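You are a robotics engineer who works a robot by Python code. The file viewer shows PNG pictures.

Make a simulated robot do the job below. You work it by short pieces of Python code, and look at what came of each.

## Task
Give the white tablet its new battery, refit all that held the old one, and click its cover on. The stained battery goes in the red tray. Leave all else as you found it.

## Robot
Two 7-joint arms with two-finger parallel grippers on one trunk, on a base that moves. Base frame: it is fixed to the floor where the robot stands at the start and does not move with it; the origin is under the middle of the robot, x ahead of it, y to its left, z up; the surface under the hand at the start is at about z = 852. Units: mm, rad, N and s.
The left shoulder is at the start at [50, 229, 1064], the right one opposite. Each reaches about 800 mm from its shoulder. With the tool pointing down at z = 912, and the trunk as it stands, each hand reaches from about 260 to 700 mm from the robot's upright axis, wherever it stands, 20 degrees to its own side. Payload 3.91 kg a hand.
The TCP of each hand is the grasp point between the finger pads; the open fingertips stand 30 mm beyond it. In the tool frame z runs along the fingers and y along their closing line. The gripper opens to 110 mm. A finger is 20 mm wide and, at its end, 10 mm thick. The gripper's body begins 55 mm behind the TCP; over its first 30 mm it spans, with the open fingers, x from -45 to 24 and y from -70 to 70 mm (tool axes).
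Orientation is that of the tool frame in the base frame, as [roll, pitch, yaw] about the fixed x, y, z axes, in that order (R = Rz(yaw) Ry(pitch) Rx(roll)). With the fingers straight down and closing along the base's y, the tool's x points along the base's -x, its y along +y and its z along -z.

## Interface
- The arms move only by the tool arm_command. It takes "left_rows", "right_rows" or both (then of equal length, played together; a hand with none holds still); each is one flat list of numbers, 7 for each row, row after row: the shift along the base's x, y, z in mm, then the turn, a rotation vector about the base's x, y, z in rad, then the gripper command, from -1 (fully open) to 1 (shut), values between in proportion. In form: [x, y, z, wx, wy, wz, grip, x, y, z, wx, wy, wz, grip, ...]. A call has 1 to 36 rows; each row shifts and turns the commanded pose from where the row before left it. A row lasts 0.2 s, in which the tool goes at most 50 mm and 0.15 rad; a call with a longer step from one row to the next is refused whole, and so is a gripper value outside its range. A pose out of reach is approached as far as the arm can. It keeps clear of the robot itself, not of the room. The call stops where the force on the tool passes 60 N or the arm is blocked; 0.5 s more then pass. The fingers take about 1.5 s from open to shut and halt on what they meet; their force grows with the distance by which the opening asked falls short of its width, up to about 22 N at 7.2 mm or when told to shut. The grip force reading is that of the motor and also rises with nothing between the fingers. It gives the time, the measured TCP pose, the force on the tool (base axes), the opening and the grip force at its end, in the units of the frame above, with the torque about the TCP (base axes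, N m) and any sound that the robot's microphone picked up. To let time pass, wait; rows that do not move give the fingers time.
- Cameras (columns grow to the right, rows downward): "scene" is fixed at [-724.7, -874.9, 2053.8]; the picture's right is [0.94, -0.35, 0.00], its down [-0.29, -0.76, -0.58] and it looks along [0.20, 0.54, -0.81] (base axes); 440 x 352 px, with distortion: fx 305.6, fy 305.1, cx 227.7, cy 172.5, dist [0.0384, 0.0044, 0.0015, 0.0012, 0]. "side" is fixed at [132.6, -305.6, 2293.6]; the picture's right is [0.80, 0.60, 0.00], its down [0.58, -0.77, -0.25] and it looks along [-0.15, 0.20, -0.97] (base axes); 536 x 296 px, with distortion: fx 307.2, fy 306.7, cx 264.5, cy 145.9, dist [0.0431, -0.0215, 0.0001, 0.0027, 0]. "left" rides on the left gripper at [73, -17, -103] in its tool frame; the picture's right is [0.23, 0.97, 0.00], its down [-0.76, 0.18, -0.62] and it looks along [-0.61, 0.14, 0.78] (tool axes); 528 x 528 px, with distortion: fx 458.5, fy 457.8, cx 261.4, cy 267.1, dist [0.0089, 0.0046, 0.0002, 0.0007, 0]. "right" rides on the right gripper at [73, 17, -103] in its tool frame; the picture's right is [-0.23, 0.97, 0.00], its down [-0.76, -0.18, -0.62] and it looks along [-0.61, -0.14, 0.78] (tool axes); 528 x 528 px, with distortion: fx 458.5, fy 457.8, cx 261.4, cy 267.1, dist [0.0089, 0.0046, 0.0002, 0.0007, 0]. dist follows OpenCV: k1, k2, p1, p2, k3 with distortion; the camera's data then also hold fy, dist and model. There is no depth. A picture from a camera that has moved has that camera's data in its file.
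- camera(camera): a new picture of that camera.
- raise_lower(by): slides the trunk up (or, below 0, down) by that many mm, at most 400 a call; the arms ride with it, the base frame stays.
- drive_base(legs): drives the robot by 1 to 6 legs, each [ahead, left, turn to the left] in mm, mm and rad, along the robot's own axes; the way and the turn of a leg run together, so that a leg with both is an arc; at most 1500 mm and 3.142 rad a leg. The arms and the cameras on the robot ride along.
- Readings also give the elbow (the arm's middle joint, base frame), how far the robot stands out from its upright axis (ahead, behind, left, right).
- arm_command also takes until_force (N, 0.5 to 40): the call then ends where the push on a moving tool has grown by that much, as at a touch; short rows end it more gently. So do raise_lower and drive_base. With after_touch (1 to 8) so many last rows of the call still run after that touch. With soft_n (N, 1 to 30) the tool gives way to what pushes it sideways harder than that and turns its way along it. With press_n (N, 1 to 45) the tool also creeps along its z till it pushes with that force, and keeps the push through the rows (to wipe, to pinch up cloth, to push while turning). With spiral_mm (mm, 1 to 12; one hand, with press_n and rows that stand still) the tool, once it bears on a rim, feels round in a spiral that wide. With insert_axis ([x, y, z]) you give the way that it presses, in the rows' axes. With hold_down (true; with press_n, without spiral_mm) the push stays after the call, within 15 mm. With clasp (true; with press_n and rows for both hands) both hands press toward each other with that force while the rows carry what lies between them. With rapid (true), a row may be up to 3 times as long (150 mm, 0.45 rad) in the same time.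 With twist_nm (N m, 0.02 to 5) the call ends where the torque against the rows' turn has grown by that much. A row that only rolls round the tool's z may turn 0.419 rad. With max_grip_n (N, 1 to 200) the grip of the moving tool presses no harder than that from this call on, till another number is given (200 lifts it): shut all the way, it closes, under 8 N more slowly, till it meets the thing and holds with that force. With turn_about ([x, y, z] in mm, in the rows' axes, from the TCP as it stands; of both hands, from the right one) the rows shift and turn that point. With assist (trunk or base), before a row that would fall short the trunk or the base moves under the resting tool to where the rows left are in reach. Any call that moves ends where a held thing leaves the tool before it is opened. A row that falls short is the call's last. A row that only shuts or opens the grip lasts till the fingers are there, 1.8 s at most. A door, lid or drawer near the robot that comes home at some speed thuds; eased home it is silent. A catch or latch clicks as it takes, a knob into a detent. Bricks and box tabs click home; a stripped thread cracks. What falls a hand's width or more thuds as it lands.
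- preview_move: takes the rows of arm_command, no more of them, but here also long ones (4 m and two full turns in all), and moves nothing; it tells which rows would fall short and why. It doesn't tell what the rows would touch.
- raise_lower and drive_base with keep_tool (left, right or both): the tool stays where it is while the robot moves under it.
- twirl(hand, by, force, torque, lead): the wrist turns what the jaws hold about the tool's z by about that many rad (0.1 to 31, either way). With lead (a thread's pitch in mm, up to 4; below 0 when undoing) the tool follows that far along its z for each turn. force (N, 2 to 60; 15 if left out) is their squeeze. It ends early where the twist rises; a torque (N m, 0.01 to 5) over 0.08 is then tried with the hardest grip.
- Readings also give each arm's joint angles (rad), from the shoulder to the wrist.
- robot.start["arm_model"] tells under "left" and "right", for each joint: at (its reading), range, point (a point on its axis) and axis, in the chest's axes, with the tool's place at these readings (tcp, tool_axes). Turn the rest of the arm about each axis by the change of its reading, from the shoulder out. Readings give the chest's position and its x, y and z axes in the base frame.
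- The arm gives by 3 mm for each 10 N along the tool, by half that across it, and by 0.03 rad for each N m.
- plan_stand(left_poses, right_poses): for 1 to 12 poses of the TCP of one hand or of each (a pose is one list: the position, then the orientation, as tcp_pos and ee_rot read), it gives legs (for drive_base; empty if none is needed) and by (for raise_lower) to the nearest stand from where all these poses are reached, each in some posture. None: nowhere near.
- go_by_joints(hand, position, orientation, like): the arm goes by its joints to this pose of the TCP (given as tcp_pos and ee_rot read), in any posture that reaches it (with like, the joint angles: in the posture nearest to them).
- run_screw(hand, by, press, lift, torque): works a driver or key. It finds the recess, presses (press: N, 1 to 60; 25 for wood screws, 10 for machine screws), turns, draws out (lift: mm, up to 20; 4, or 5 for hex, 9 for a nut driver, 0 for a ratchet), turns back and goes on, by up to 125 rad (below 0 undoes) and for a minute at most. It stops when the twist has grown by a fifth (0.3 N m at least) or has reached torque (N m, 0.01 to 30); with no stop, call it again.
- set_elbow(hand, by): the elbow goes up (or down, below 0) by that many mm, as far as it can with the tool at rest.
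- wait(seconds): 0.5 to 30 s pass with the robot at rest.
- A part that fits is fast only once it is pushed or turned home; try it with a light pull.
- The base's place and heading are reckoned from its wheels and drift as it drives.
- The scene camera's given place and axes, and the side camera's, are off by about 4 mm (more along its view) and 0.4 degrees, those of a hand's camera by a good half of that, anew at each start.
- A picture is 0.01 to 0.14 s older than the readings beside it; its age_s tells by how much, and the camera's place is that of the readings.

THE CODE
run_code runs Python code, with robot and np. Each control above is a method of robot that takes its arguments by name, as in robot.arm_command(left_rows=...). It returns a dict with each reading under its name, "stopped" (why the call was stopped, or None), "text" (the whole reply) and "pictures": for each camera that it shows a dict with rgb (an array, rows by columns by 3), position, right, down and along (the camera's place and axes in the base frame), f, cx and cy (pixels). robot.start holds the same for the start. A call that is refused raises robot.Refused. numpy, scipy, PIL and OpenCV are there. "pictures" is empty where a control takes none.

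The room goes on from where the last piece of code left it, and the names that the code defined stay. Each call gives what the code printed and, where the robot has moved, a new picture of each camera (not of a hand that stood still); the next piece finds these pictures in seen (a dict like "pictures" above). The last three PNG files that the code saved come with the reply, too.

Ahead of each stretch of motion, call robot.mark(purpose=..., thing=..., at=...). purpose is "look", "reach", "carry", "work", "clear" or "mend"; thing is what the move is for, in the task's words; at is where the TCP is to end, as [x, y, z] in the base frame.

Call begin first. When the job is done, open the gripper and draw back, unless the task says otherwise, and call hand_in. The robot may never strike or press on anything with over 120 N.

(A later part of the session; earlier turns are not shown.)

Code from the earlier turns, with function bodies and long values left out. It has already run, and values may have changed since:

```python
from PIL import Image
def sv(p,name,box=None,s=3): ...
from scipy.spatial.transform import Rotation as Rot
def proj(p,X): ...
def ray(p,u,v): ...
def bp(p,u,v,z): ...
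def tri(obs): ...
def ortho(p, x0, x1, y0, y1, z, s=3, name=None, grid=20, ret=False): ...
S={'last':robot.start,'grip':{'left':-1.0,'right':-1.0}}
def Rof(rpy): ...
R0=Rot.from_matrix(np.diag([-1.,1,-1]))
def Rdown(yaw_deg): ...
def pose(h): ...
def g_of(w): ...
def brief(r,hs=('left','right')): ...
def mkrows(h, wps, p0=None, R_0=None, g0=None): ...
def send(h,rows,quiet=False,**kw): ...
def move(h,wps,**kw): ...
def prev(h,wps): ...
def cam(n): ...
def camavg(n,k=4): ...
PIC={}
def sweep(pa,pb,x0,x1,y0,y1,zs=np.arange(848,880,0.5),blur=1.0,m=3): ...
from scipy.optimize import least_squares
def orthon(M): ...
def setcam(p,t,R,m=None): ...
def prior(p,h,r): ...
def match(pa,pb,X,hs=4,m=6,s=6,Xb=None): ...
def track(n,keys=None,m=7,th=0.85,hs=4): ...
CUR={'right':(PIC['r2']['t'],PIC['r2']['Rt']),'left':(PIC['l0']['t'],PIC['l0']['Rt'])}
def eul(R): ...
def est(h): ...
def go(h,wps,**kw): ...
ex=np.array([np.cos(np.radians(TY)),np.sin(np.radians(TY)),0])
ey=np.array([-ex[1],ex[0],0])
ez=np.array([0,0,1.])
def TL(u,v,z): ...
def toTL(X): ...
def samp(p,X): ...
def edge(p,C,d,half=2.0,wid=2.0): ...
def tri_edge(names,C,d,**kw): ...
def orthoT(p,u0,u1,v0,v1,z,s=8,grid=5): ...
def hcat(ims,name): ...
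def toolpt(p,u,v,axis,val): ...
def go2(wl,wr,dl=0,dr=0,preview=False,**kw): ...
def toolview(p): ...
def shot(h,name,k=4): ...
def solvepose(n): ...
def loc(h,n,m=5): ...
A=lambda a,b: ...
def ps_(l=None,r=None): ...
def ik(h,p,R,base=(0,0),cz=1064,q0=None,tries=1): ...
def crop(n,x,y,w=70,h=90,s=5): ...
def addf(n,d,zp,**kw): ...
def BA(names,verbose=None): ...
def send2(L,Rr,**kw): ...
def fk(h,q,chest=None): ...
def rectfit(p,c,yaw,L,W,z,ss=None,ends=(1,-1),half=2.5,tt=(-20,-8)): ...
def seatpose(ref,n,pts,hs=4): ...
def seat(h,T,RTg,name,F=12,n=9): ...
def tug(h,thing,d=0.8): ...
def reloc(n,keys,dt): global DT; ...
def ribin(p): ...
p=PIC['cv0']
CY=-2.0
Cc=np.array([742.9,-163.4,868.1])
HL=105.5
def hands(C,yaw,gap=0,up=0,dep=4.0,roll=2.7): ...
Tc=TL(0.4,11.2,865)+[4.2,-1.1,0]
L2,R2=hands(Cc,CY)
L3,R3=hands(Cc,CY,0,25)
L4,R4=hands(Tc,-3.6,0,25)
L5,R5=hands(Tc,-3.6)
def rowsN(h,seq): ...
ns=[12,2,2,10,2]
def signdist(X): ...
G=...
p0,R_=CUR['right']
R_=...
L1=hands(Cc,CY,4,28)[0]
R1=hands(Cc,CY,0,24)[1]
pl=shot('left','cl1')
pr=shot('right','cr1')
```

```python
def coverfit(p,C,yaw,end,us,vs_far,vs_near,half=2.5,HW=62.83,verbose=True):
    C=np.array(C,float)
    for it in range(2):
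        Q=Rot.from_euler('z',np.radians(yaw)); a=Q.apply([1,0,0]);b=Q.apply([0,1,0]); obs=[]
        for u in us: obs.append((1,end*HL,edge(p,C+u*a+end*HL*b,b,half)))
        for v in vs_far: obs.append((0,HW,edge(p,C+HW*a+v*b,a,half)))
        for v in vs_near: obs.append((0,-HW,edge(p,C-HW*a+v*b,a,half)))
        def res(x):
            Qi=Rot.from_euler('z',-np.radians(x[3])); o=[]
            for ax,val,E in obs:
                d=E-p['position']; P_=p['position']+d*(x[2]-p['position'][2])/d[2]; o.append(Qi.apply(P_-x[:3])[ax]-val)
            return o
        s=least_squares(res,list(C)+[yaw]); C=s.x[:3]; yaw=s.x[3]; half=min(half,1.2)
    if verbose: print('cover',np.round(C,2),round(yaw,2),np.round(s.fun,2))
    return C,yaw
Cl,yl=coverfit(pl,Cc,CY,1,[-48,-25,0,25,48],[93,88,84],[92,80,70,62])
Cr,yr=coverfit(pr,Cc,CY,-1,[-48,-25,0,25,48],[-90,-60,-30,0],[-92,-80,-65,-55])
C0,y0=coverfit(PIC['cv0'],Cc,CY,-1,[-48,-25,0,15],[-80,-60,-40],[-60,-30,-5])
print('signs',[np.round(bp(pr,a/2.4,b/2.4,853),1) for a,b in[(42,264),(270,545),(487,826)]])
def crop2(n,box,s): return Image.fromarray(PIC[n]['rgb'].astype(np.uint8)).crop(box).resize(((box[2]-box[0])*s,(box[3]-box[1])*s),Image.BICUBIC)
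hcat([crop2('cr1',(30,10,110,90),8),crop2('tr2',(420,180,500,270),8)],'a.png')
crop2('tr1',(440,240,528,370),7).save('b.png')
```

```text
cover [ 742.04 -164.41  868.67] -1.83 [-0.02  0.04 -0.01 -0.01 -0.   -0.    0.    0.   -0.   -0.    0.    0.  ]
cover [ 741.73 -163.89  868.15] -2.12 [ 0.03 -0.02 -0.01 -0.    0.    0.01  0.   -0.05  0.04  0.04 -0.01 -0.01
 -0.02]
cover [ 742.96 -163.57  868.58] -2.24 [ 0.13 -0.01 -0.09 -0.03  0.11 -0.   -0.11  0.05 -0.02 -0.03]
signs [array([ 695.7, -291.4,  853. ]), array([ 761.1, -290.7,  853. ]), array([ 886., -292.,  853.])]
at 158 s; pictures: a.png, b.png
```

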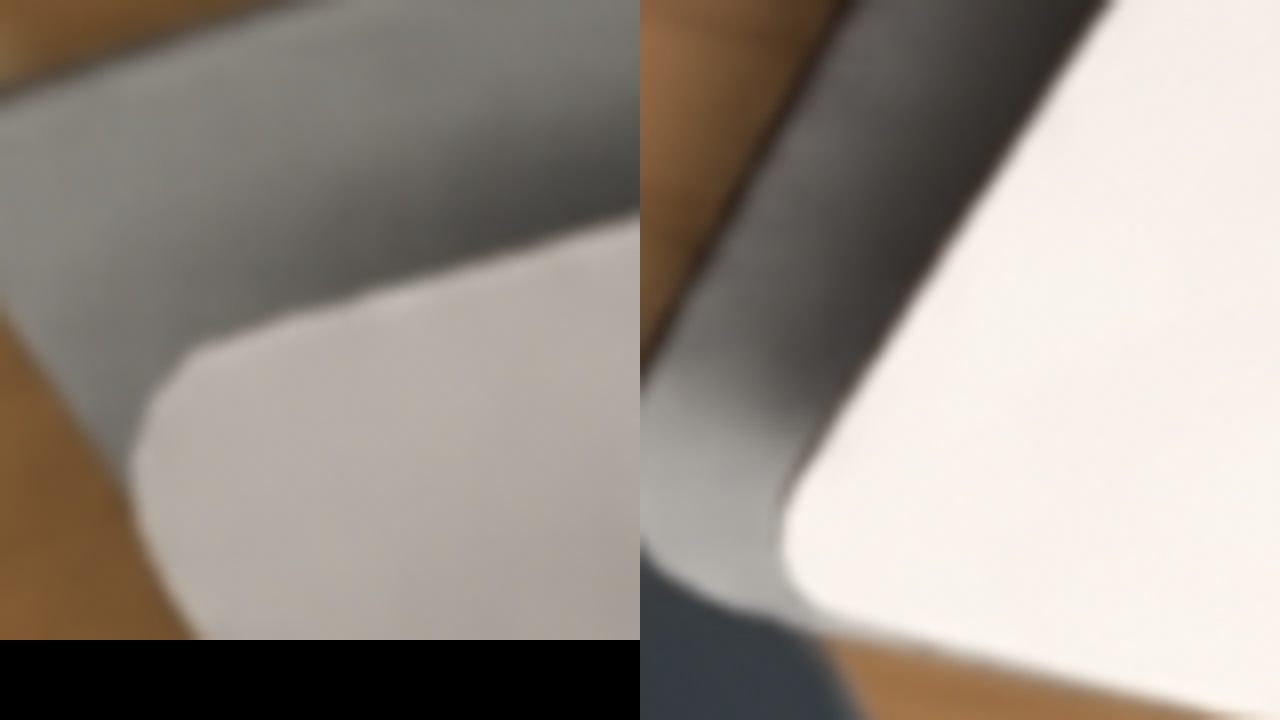

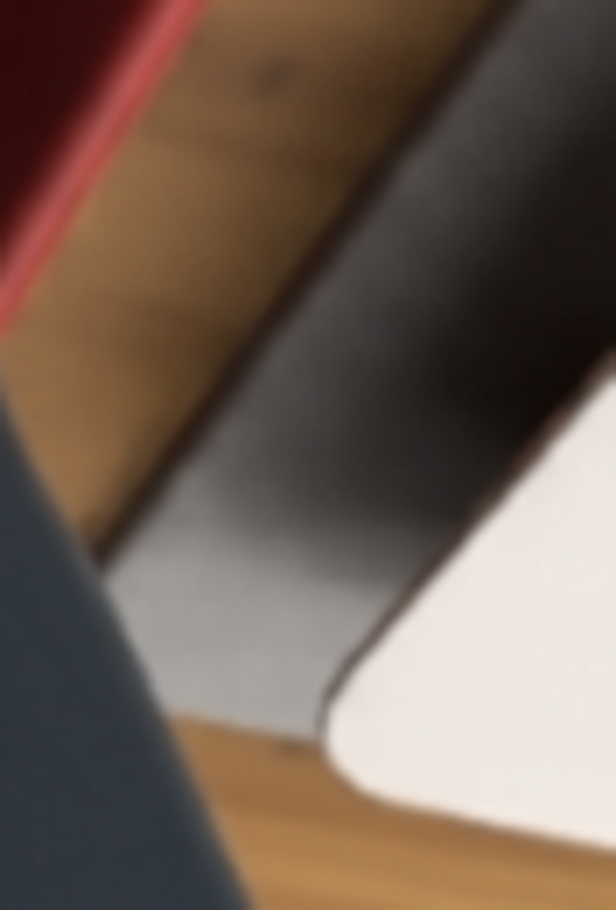

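```python
CUR['left']=(pl['t'],pl['Rt']);CUR['right']=(pr['t'],pr['Rt'])
def halfrot(h,Rt,k=0.6): return Rot.from_rotvec(k*(Rt*CUR[h][1].inv()).as_rotvec())*CUR[h][1]
La=hands(Cl,yl,3,8,3.7)[0];Lb=hands(Cl,yl,3,0,3.7)[0]; Ra=hands(Cr,yr,2.3,8)[1];Rb=hands(Cr,yr,2.3,0)[1]
robot.mark(purpose='reach',thing='cover',at=list(Rb[0]))
r=go2([(La[0],halfrot('left',La[1]),None,5),(Lb[0],None,None,2)],[(Ra[0],halfrot('right',Ra[1]),None,4),(Rb[0],None,None,2)],until_force=3)
def look2(n):
    global pl,pr,Cl,yl,Cr,yr
    pl=shot('left','cl'+n); pr=shot('right','cr'+n); CUR['left']=(pl['t'],pl['Rt']);CUR['right']=(pr['t'],pr['Rt'])
    Cl,yl=coverfit(pl,Cl,yl,1,[-25,-12,0,12,25],[93,88,84],[88,80,70,62])
    Cr,yr=coverfit(pr,Cr,yr,-1,[-50,-40,0,25,48],[-90,-60,-30,-10],[-92,-80,-65,-55])
    for h,C,y,i in(('left',Cl,yl,0),('right',Cr,yr,1)):
        T=hands(C,y,0,0,0)[i]; print(h,'offset from flush',np.round(Rot.from_euler('z',-np.radians(y)).apply(CUR[h][0]-T[0]),2),np.round(np.degrees((CUR[h][1]*T[1].inv()).as_rotvec()),2))
look2('2')
sv(pr,'a.png',(0,0,528,380),2.2); sv(pl,'b.png',(0,0,528,380),2.2)
```

```text
left pos [745.7, -45.2, 893.2] rot(deg) [-0.21  0.23 87.98] F [0.5, 0.2, -1.0] T [0.01, -0.01, -0.05] w 74.0 gf 0.1
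right pos [717.6, -216.4, 897.9] rot(deg) [  2.78 -14.9   -2.96] F [0.2, -0.2, -0.2] T [0.01, -0.01, -0.05] w 109.8 gf 0.0
t 160.0 stopped None ["left joints allow a turn about the tool's z of: [2.094, -3.84]", "right joints allow a turn about the tool's z of: [5.061, -0.873]"]
cover [ 741.58 -164.39  868.58] -2.06 [-0.02 -0.02 -0.    0.02  0.02  0.   -0.    0.    0.27 -0.37  0.17 -0.07]
cover [ 741.88 -163.18  867.84] -2.12 [-0.01 -0.01 -0.01 -0.01  0.04 -0.05  0.05 -0.05  0.05  0.06 -0.04 -0.04
  0.01]
left offset from flush [-0.64  2.78 -5.16] [-0.18 -0.12  0.04]
right offset from flush [ 0.06 -2.36 -3.7 ] [ 0.03  0.1  -0.18]
at 160 s; pictures: scene, right, left, side, a.png, b.png
```

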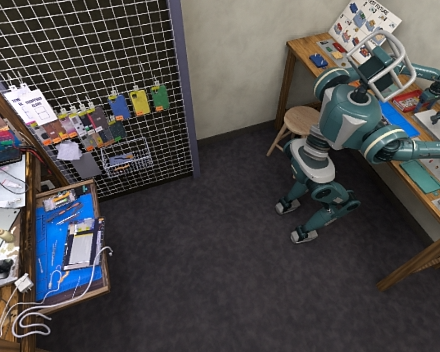

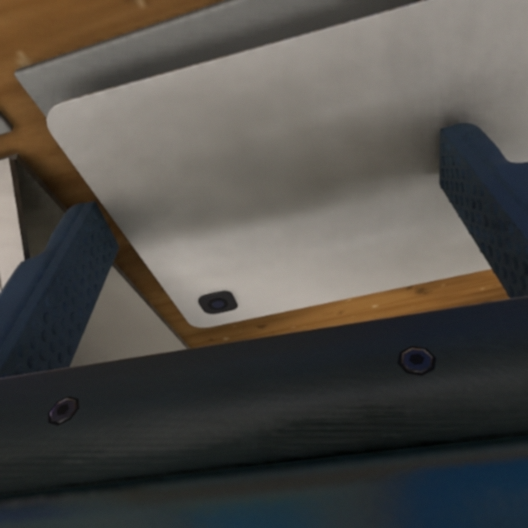

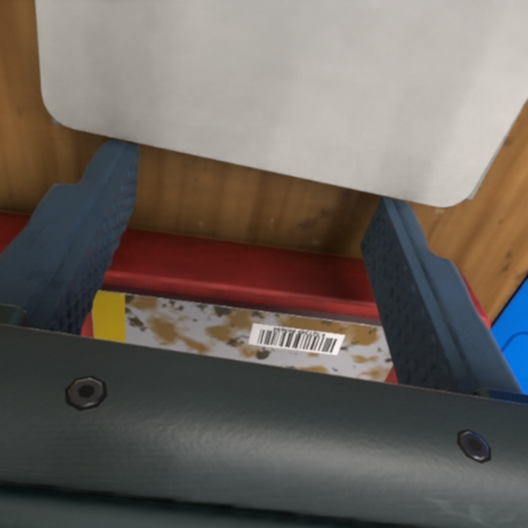

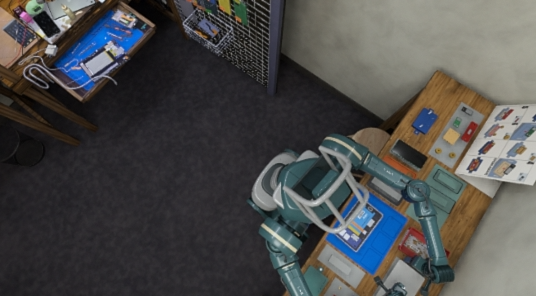

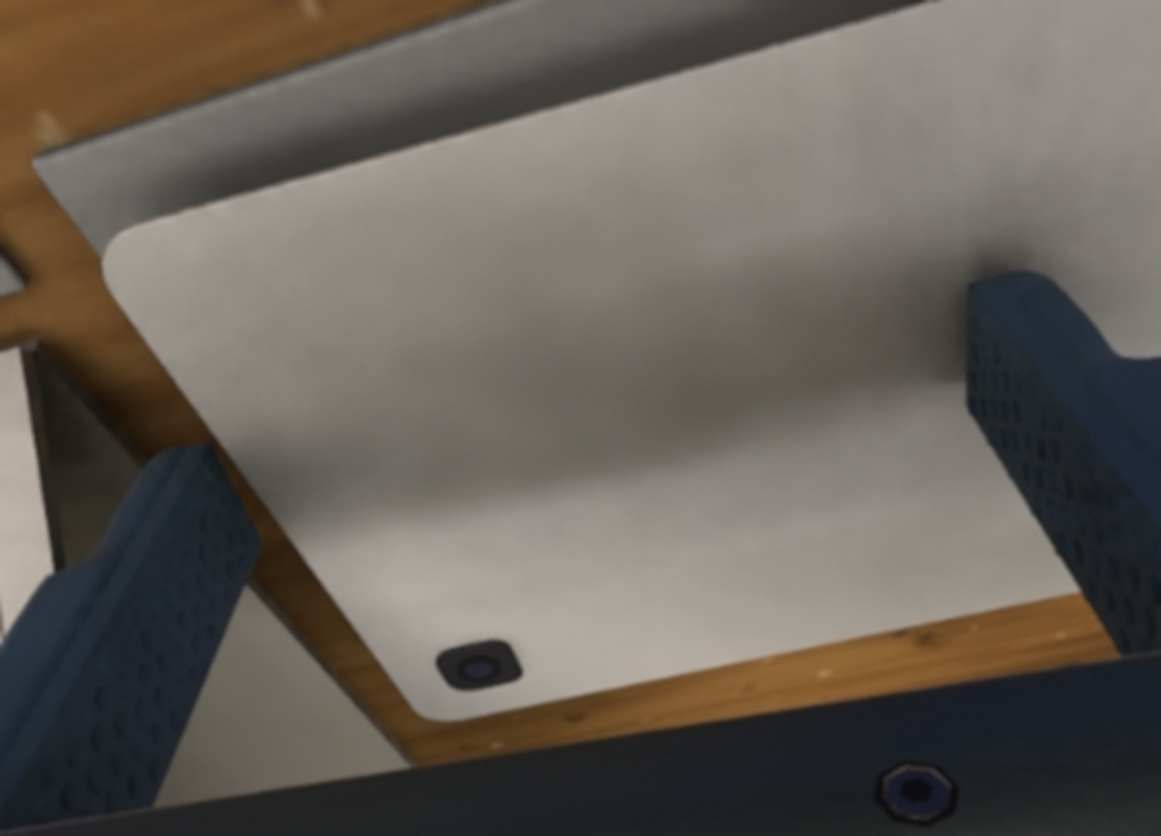

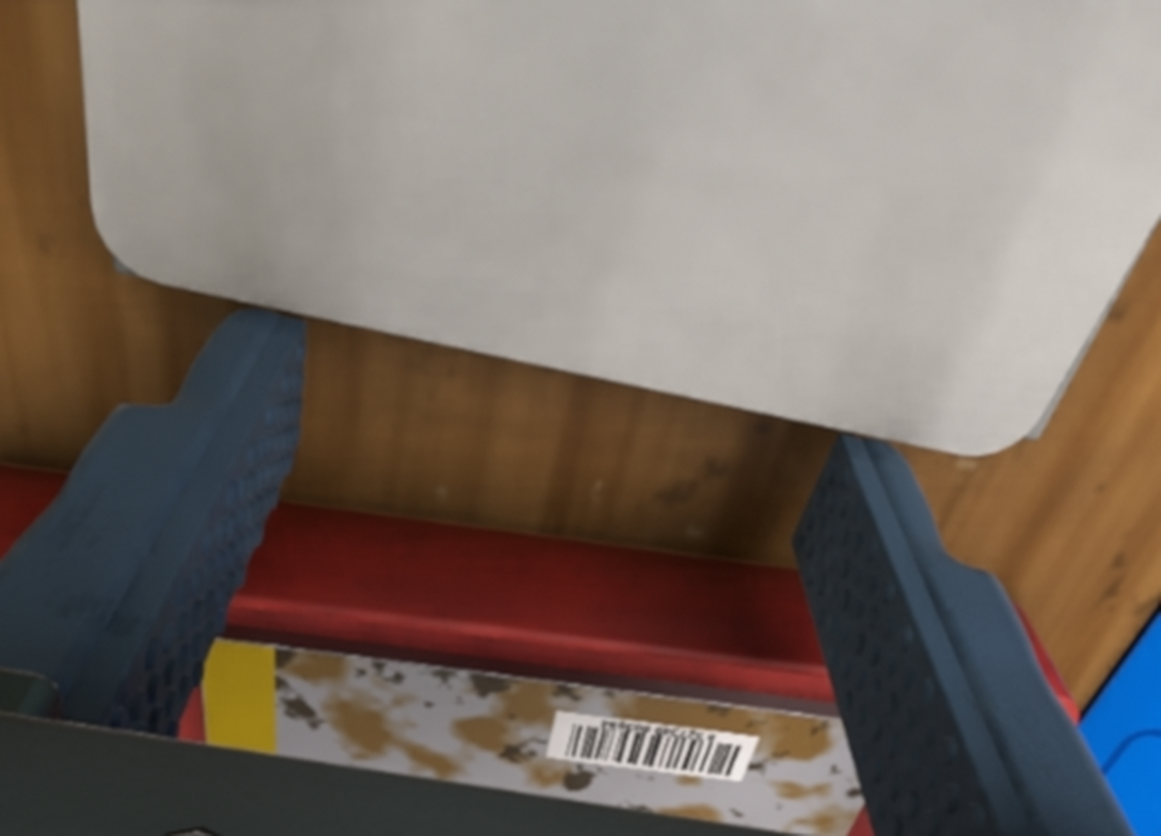

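```python
gl=S['grip']['left'];gr=S['grip']['right']
robot.mark(purpose='reach',thing='cover',at=list(R2[0]))
send2([[0.1,-1.2,0.35,0,0,0,gl]]*2,[[0.03,1.0,-0.15,0,0,0,gr]]*2)
r=send2([[0,0,0,0,0,0,gl]]*3,[[0,0,0,0,0,0,gr]]*3,clasp=True,press_n=8)
print(r.get('left_mean force'),r.get('right_mean force'))
look2('3')
sv(pr,'a.png',(0,0,528,380),2.2); sv(pl,'b.png',(0,0,528,380),2.2)
```

```text
left pos [745.1, -48.3, 894.5] rot(deg) [-0.21  0.23 87.98] F [-0.3, 0.2, -0.2] T [0.02, 0.02, -0.02] w 74.0 gf 0.0
right pos [717.8, -213.9, 897.0] rot(deg) [  2.78 -14.9   -2.96] F [0.1, 0.2, 0.1] T [0.02, 0.0, 0.01] w 109.8 gf 0.0
t 160.7 stopped None ["left joints allow a turn about the tool's z of: [2.094, -3.84]", "right joints allow a turn about the tool's z of: [5.061, -0.873]"]
left pos [745.7, -48.8, 895.0] rot(deg) [-0.15 -0.52 88.1 ] F [0.8, 6.8, 0.7] T [0.21, 0.03, -0.08] w 74.1 gf 0.2
right pos [718.4, -213.8, 898.5] rot(deg) [  2.38 -14.9   -3.19] F [-1.5, -7.8, 0.7] T [-0.13, -0.02, -0.04] w 109.8 gf 0.2
t 161.8 stopped None ["left joints allow a turn about the tool's z of: [2.094, -3.84]", "right joints allow a turn about the tool's z of: [5.061, -0.873]"]
[0.65, 6.95, 0.53] [-0.84, -6.82, 0.75]
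cover [ 742.74 -164.59  868.32] -1.54 [ 0.15  0.04  0.01 -0.07 -0.13  0.02  0.   -0.02 -0.09 -0.19 -0.33  0.62]
cover [ 742.04 -163.47  868.87] -1.98 [ 0.05  0.05 -0.02 -0.03 -0.04  0.05  0.02 -0.02 -0.06  0.08 -0.02 -0.01
 -0.05]
left offset from flush [-0.81 -0.38 -3.23] [ 0.57 -0.22 -0.36]
right offset from flush [ 0.45  0.79 -4.82] [-0.43  0.15 -0.59]
at 162 s; pictures: scene, right, side, a.png, b.png
```

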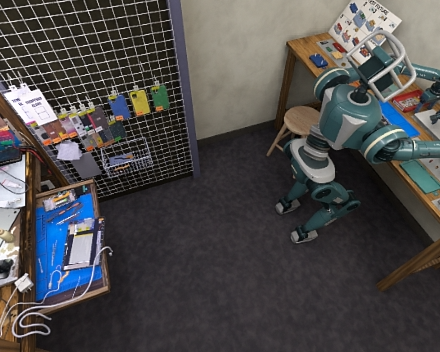

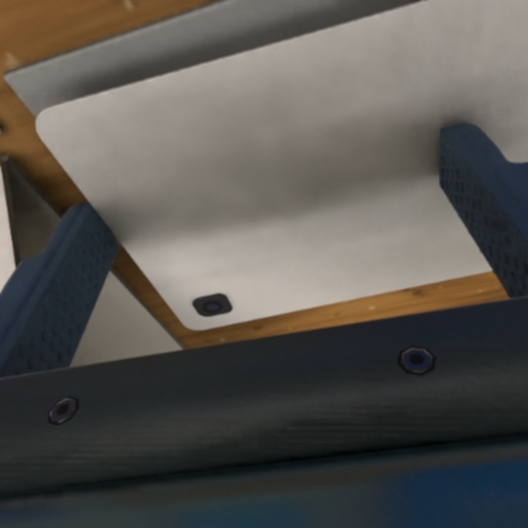

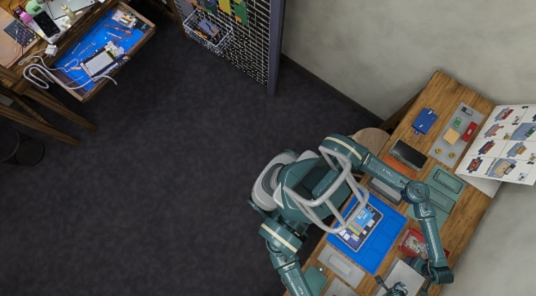

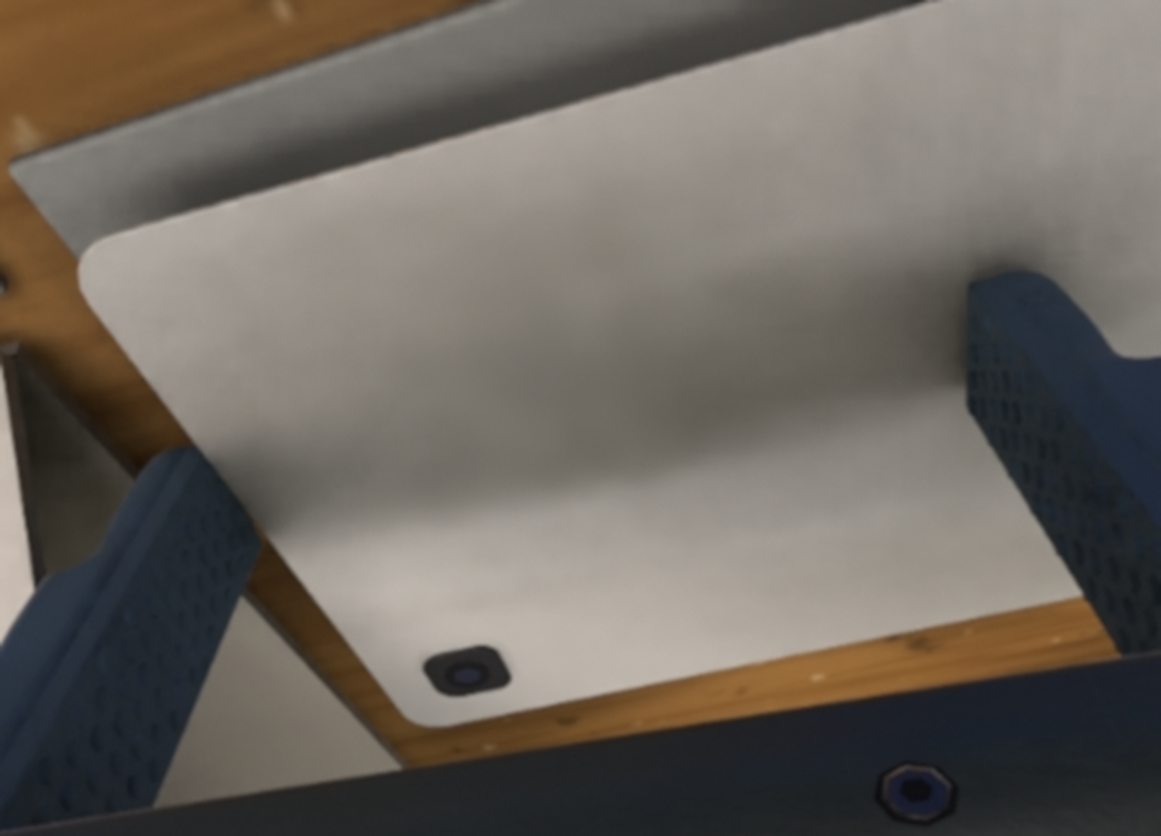

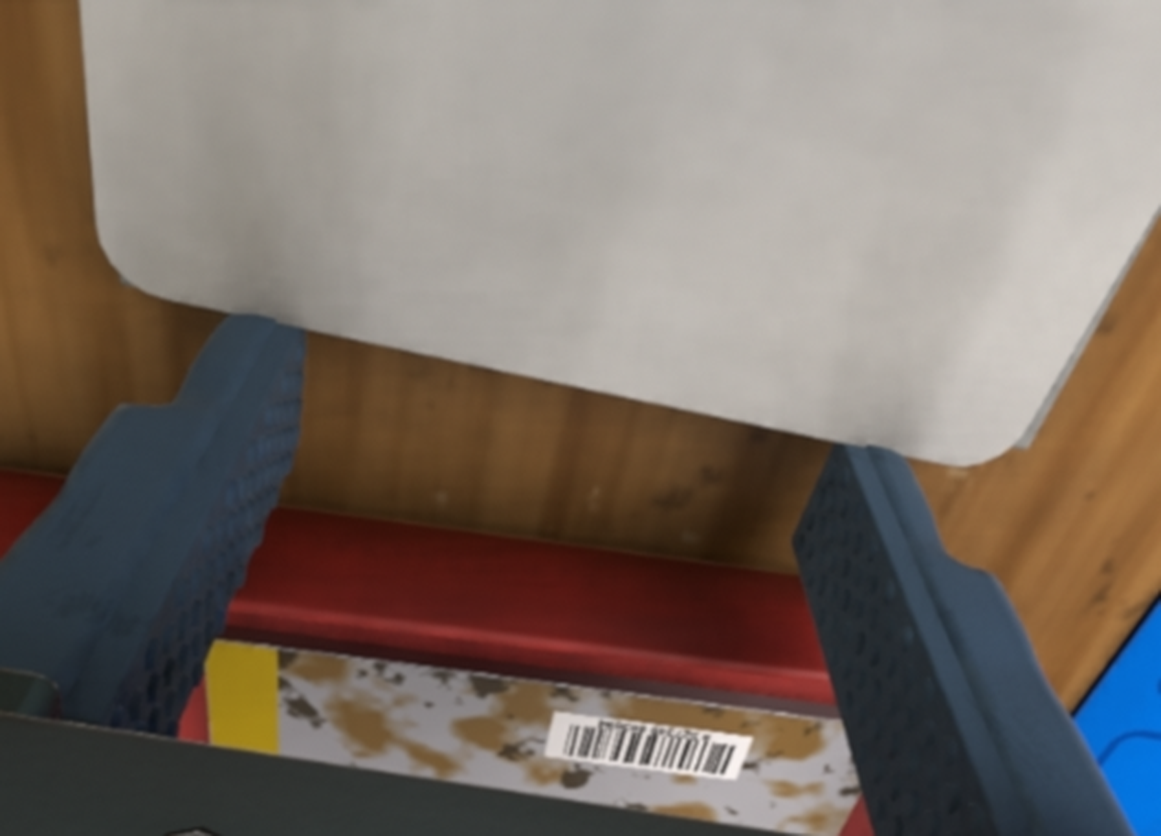

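```python
def both(ds,**kw): return send2([list(d)+[0,0,0,gl] for d in ds],[list(d)+[0,0,0,gr] for d in ds],clasp=True,press_n=8,**kw)
robot.mark(purpose='carry',thing='cover',at=list(R5[0]))
ds=[[0,0,2],[0,0,3],[0,0,4],[-1,1,5],[-2,1,5]]
both(ds); Cl=Cl+np.sum(ds,0);Cr=Cr+np.sum(ds,0)
look2('4')
sv(pr,'a.png',(0,0,528,380),2.2); sv(pl,'b.png',(0,0,528,380),2.2)
```

```text
left pos [742.8, -46.7, 913.9] rot(deg) [-0.15 -0.63 88.1 ] F [1.1, 8.2, -0.7] T [0.24, -0.01, -0.06] w 74.1 gf 0.1
right pos [713.7, -211.2, 916.2] rot(deg) [  2.27 -14.84  -3.19] F [-1.2, -8.1, 0.4] T [-0.18, 0.02, 0.08] w 109.8 gf 0.1
t 163.2 stopped None ["left joints allow a turn about the tool's z of: [2.094, -3.84]", "right joints allow a turn about the tool's z of: [5.061, -0.873]"]
cover [ 739.46 -162.43  886.59] -1.67 [ 0.1   0.02  0.   -0.02 -0.1  -0.02  0.02  0.01 -0.06 -0.13 -0.2   0.39]
cover [ 738.28 -161.47  887.68] -1.91 [ 0.14  0.09 -0.06 -0.11 -0.06  0.15  0.05 -0.1  -0.1   0.1   0.   -0.05
 -0.05]
left offset from flush [-0.74 -0.37 -3.34] [ 0.68 -0.15 -0.24]
right offset from flush [ 0.57  0.92 -4.93] [-0.58  0.18 -0.73]
at 163 s; pictures: scene, right, left, side, a.png, b.png
```

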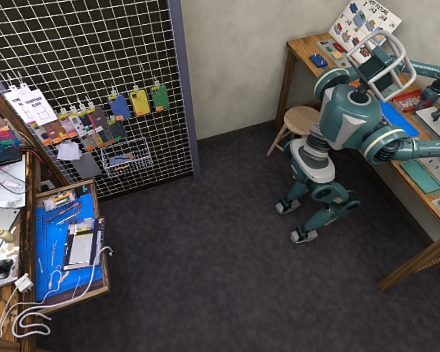

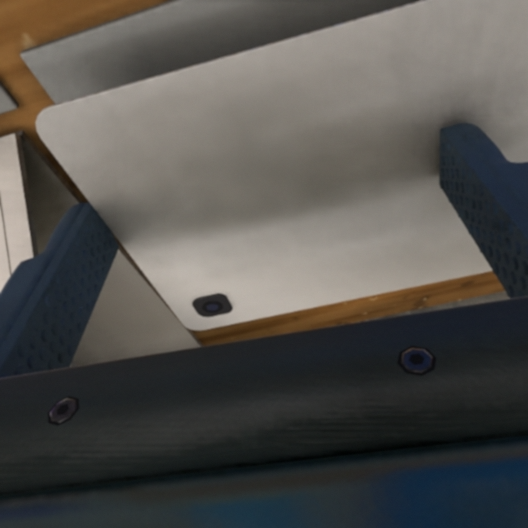

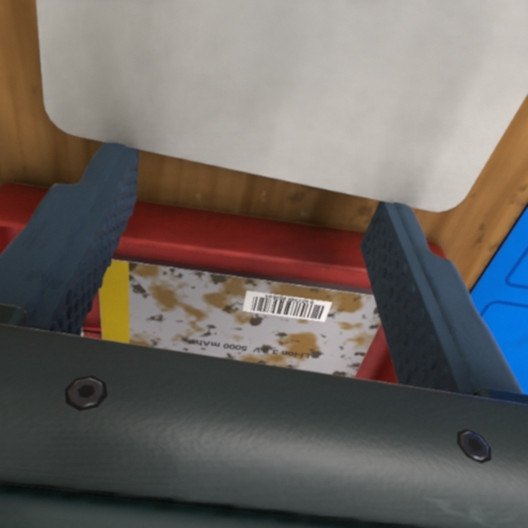

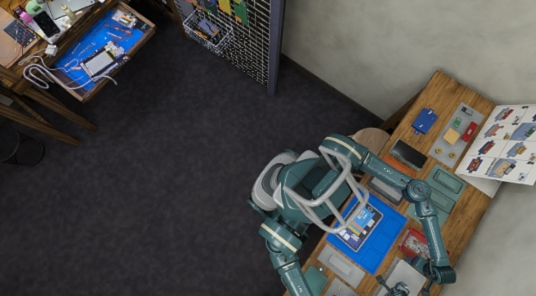

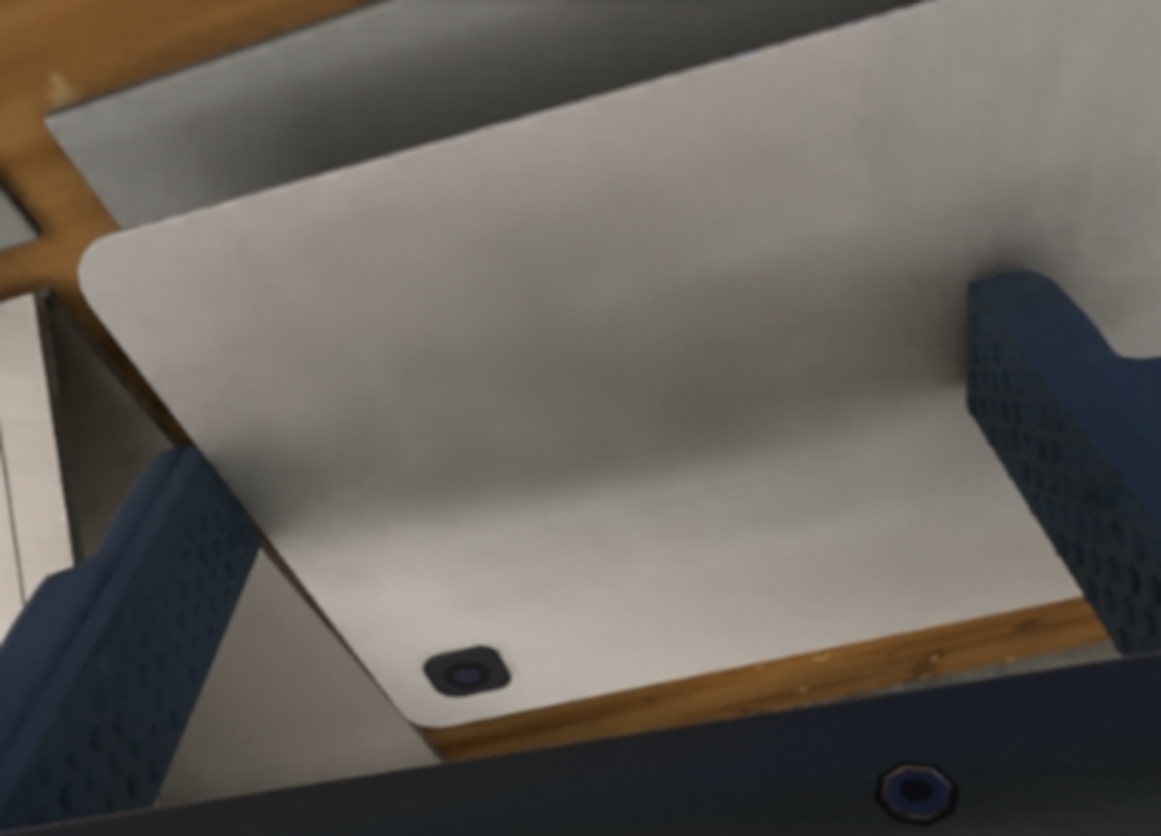

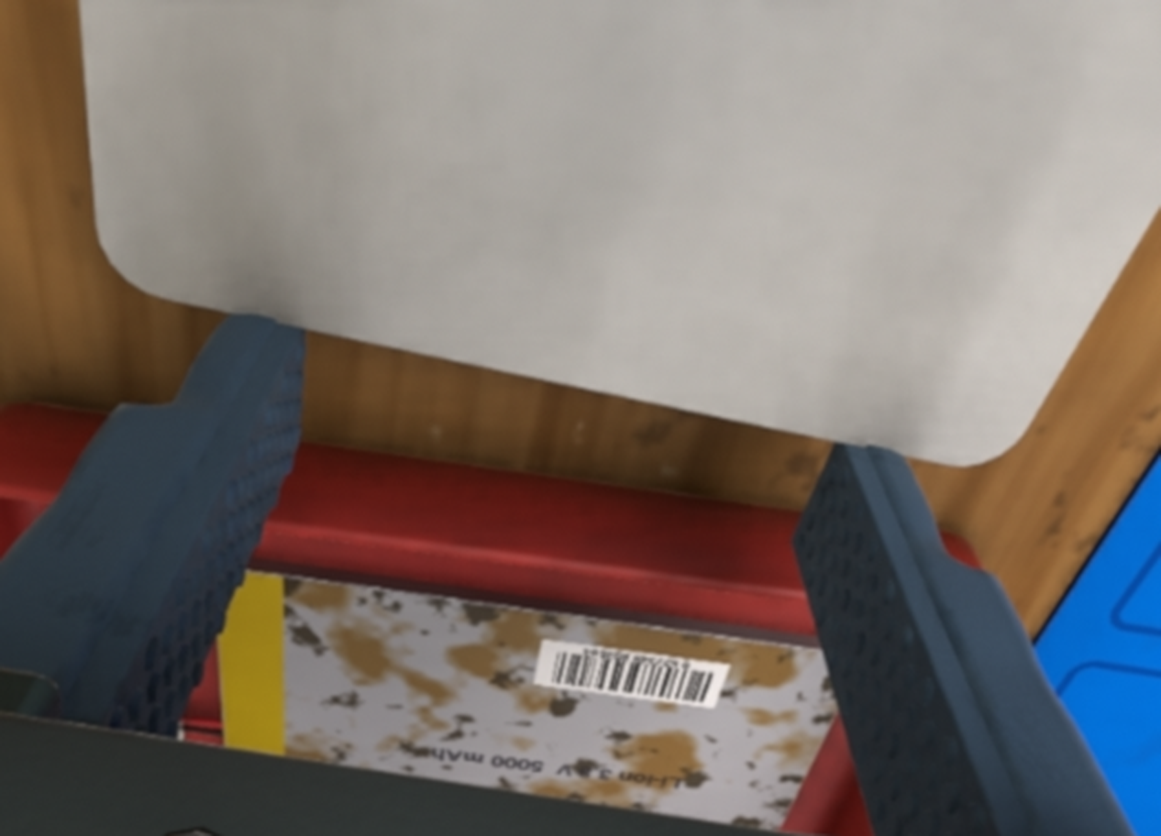

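```python
def carry(Cs,ys,C0,y0,**kw):
    out={}
    for h in('left','right'):
        off=CUR[h][0]-C0; P_=[CUR[h][0]]+[C+Rot.from_euler('z',np.radians(y-y0)).apply(off) for C,y in zip(Cs,ys)]
        dy=np.radians(np.diff([y0]+list(ys))); out[h]=[list(d)+[0,0,w,S['grip'][h]] for d,w in zip(np.diff(P_,axis=0),dy)]
    return send2(out['left'],out['right'],clasp=True,press_n=8,**kw)
Cm=(Cl+Cr)/2; ym=-1.95; Ce=TL(0.4,11.2,880)+[4.2,-1.1,0]
N=22; s=(1-np.cos(np.pi*np.arange(1,N+1)/N))/2
Cs=[Cm+(Ce-Cm)*a+ez*12*np.sin(np.pi*(i+1)/N)**0.7 if i<N-1 else Ce for i,a in enumerate(s)]
r=carry(Cs,ym+(-3.62-ym)*s,Cm,ym); print(r['left_joint angles'],r['right_joint angles'])
Cl=Ce.copy();Cr=Ce.copy();yl=yr=-3.6
look2('5')
sv(pr,'a.png',(0,0,528,380),2.4); sv(pl,'b.png',(0,0,528,380),2.4)
```

```text
left pos [472.7, 75.6, 906.8] rot(deg) [-0.15 -0.92 86.49] F [0.4, 7.8, -0.3] T [0.24, 0.02, -0.14] w 74.1 gf 0.3
right pos [441.4, -86.9, 909.1] rot(deg) [  2.27 -14.67  -4.45] F [-0.9, -8.1, 0.4] T [-0.21, -0.02, -0.02] w 109.8 gf 0.1
t 168.1 stopped None ["left joints allow a turn about the tool's z of: [2.793, -3.142]", "right joints allow a turn about the tool's z of: [4.014, -1.92]"]
[1.672, 0.892, -1.527, 2.36, -1.443, 1.625, -0.159] [1.798, 0.218, -1.599, 2.288, -1.628, 1.548, -0.995]
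cover [466.38 -39.84 880.54] -3.62 [-0.05 -0.03 -0.    0.03  0.05 -0.04  0.01  0.02  0.06  0.08  0.07 -0.21]
cover [467.08 -38.33 880.35] -3.61 [ 0.01  0.   -0.   -0.   -0.01 -0.02 -0.01  0.04 -0.01  0.06  0.01 -0.04
 -0.04]
left offset from flush [-0.86 -0.32 -3.53] [ 0.76 -0.15  0.13]
right offset from flush [-0.04  1.11 -4.34] [-0.45  0.3  -0.32]
at 168 s; pictures: scene, right, left, side, a.png, b.png
```

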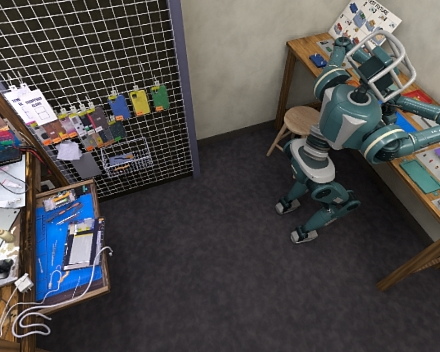

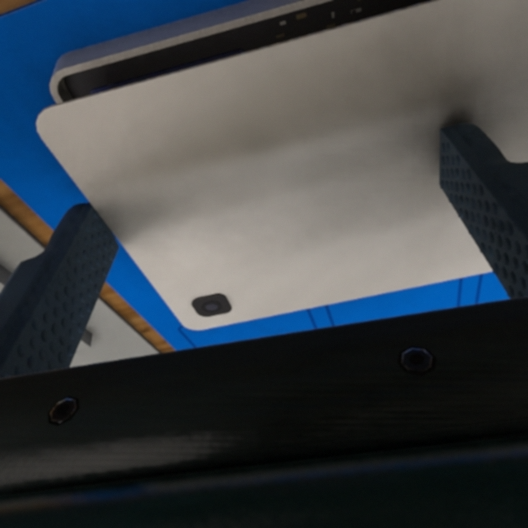

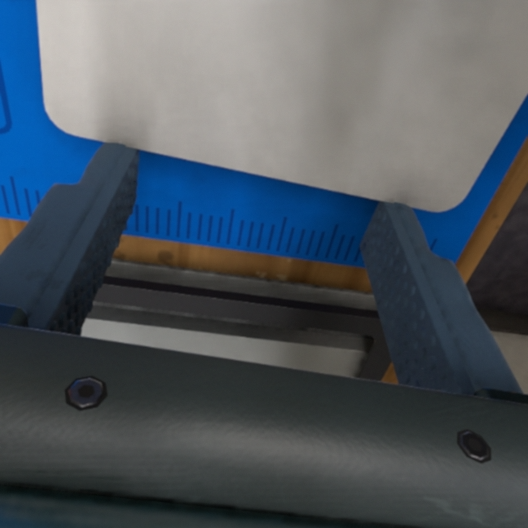

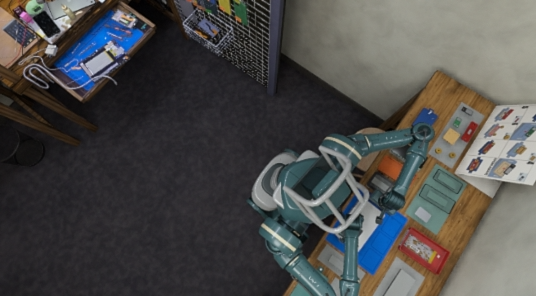

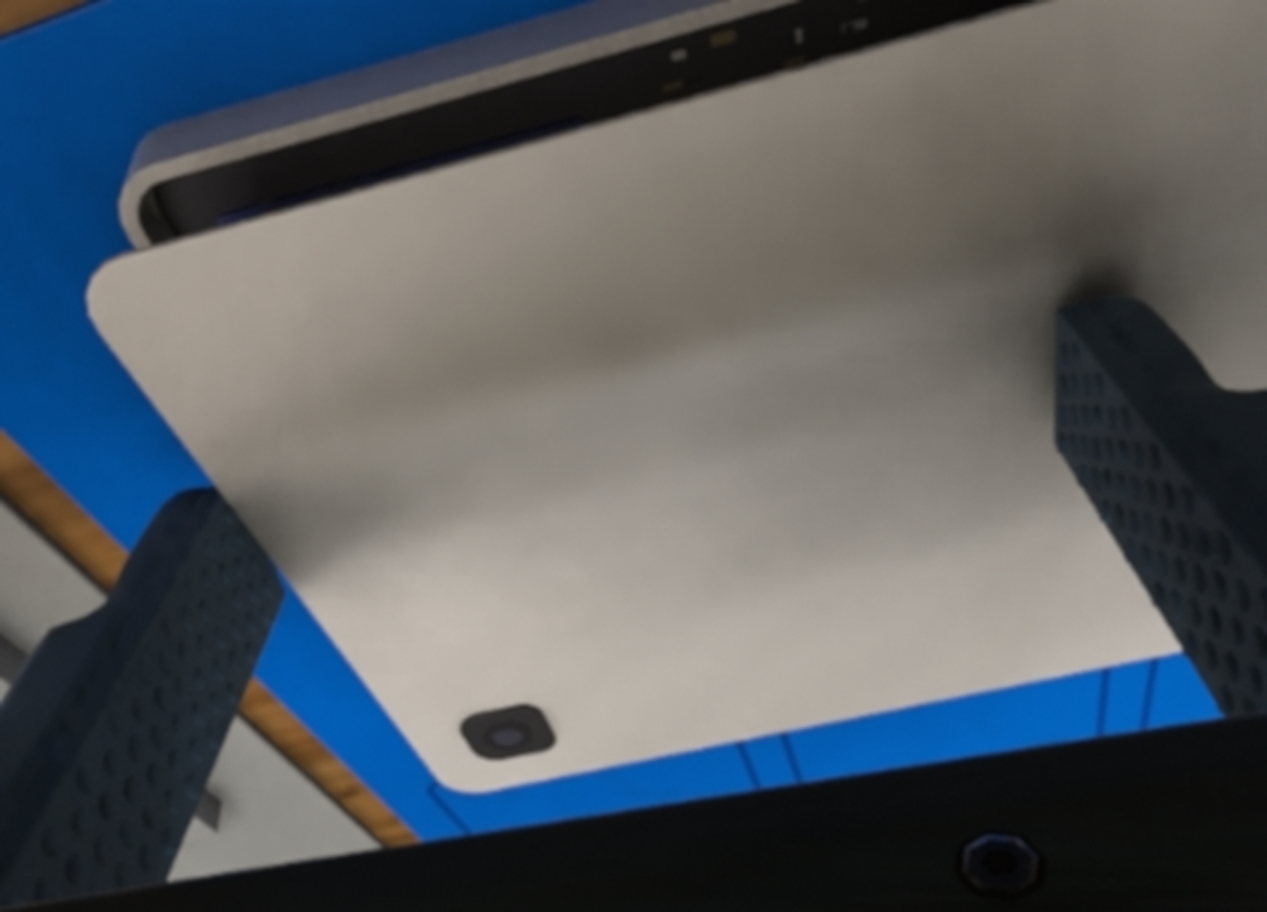

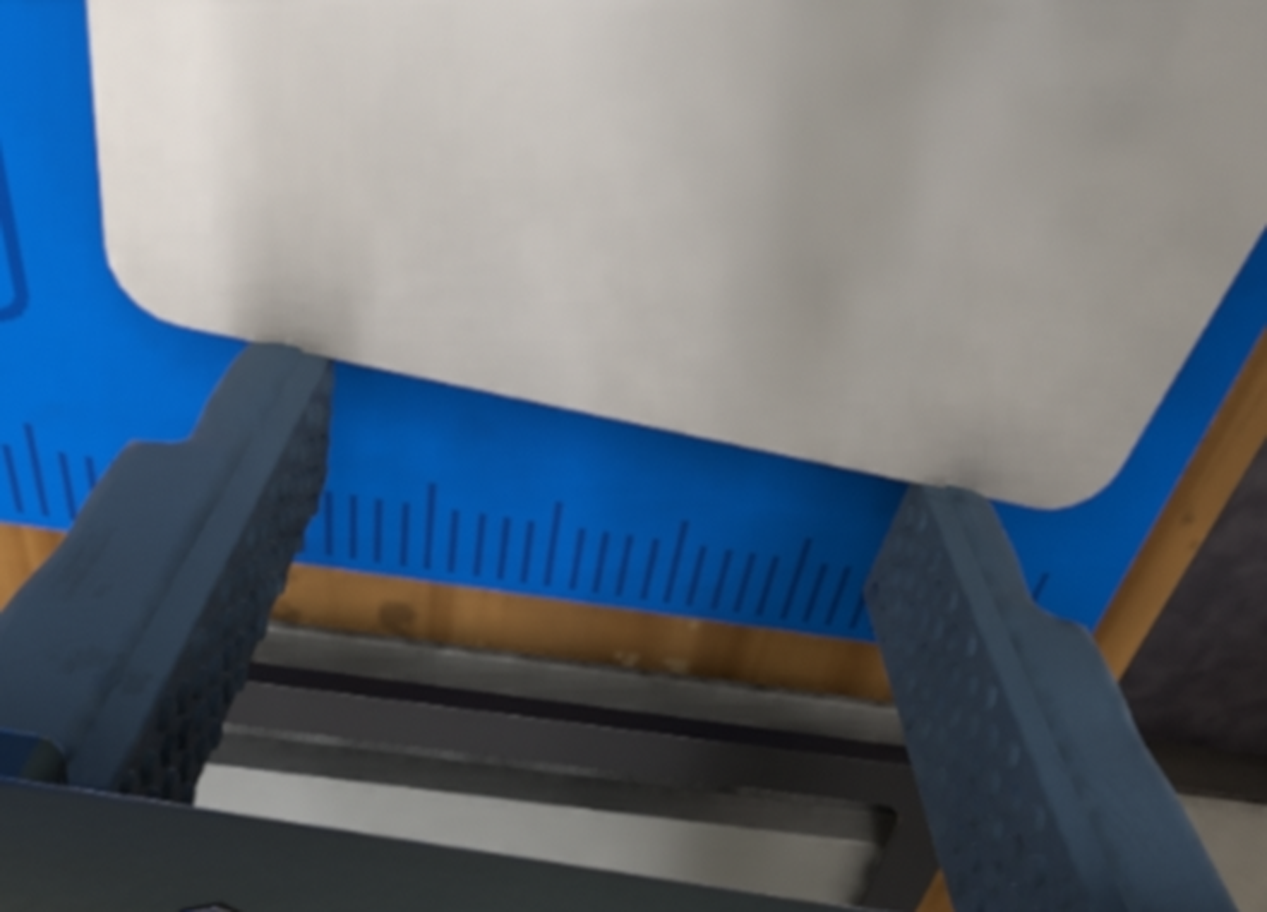

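```python
def inmap(n,dt):
    p=PIC[n]; PIC[n]=setcam(p,p['t0']-dt,Rot.from_euler('z',np.radians(-0.45))*p['R0']); return PIC[n]
DTl=np.array([3.4,-1.2,0.]);DTr=np.array([4.5,-1.2,-0.5])
a=inmap('cl5',DTl); b=inmap('cr5',DTr)
hcat([orthoT(x,-110,110,100,190,853.2,5,10) for x in[PIC['spk7'],PIC['spk5_b'],a]],'a.png')
hcat([orthoT(b,-90,-40,-110,20,862.1,10,5).point(lambda v:255*(v/255)**.6)],'b.png')
```

```text
at 168 s; pictures: a.png, b.png
```

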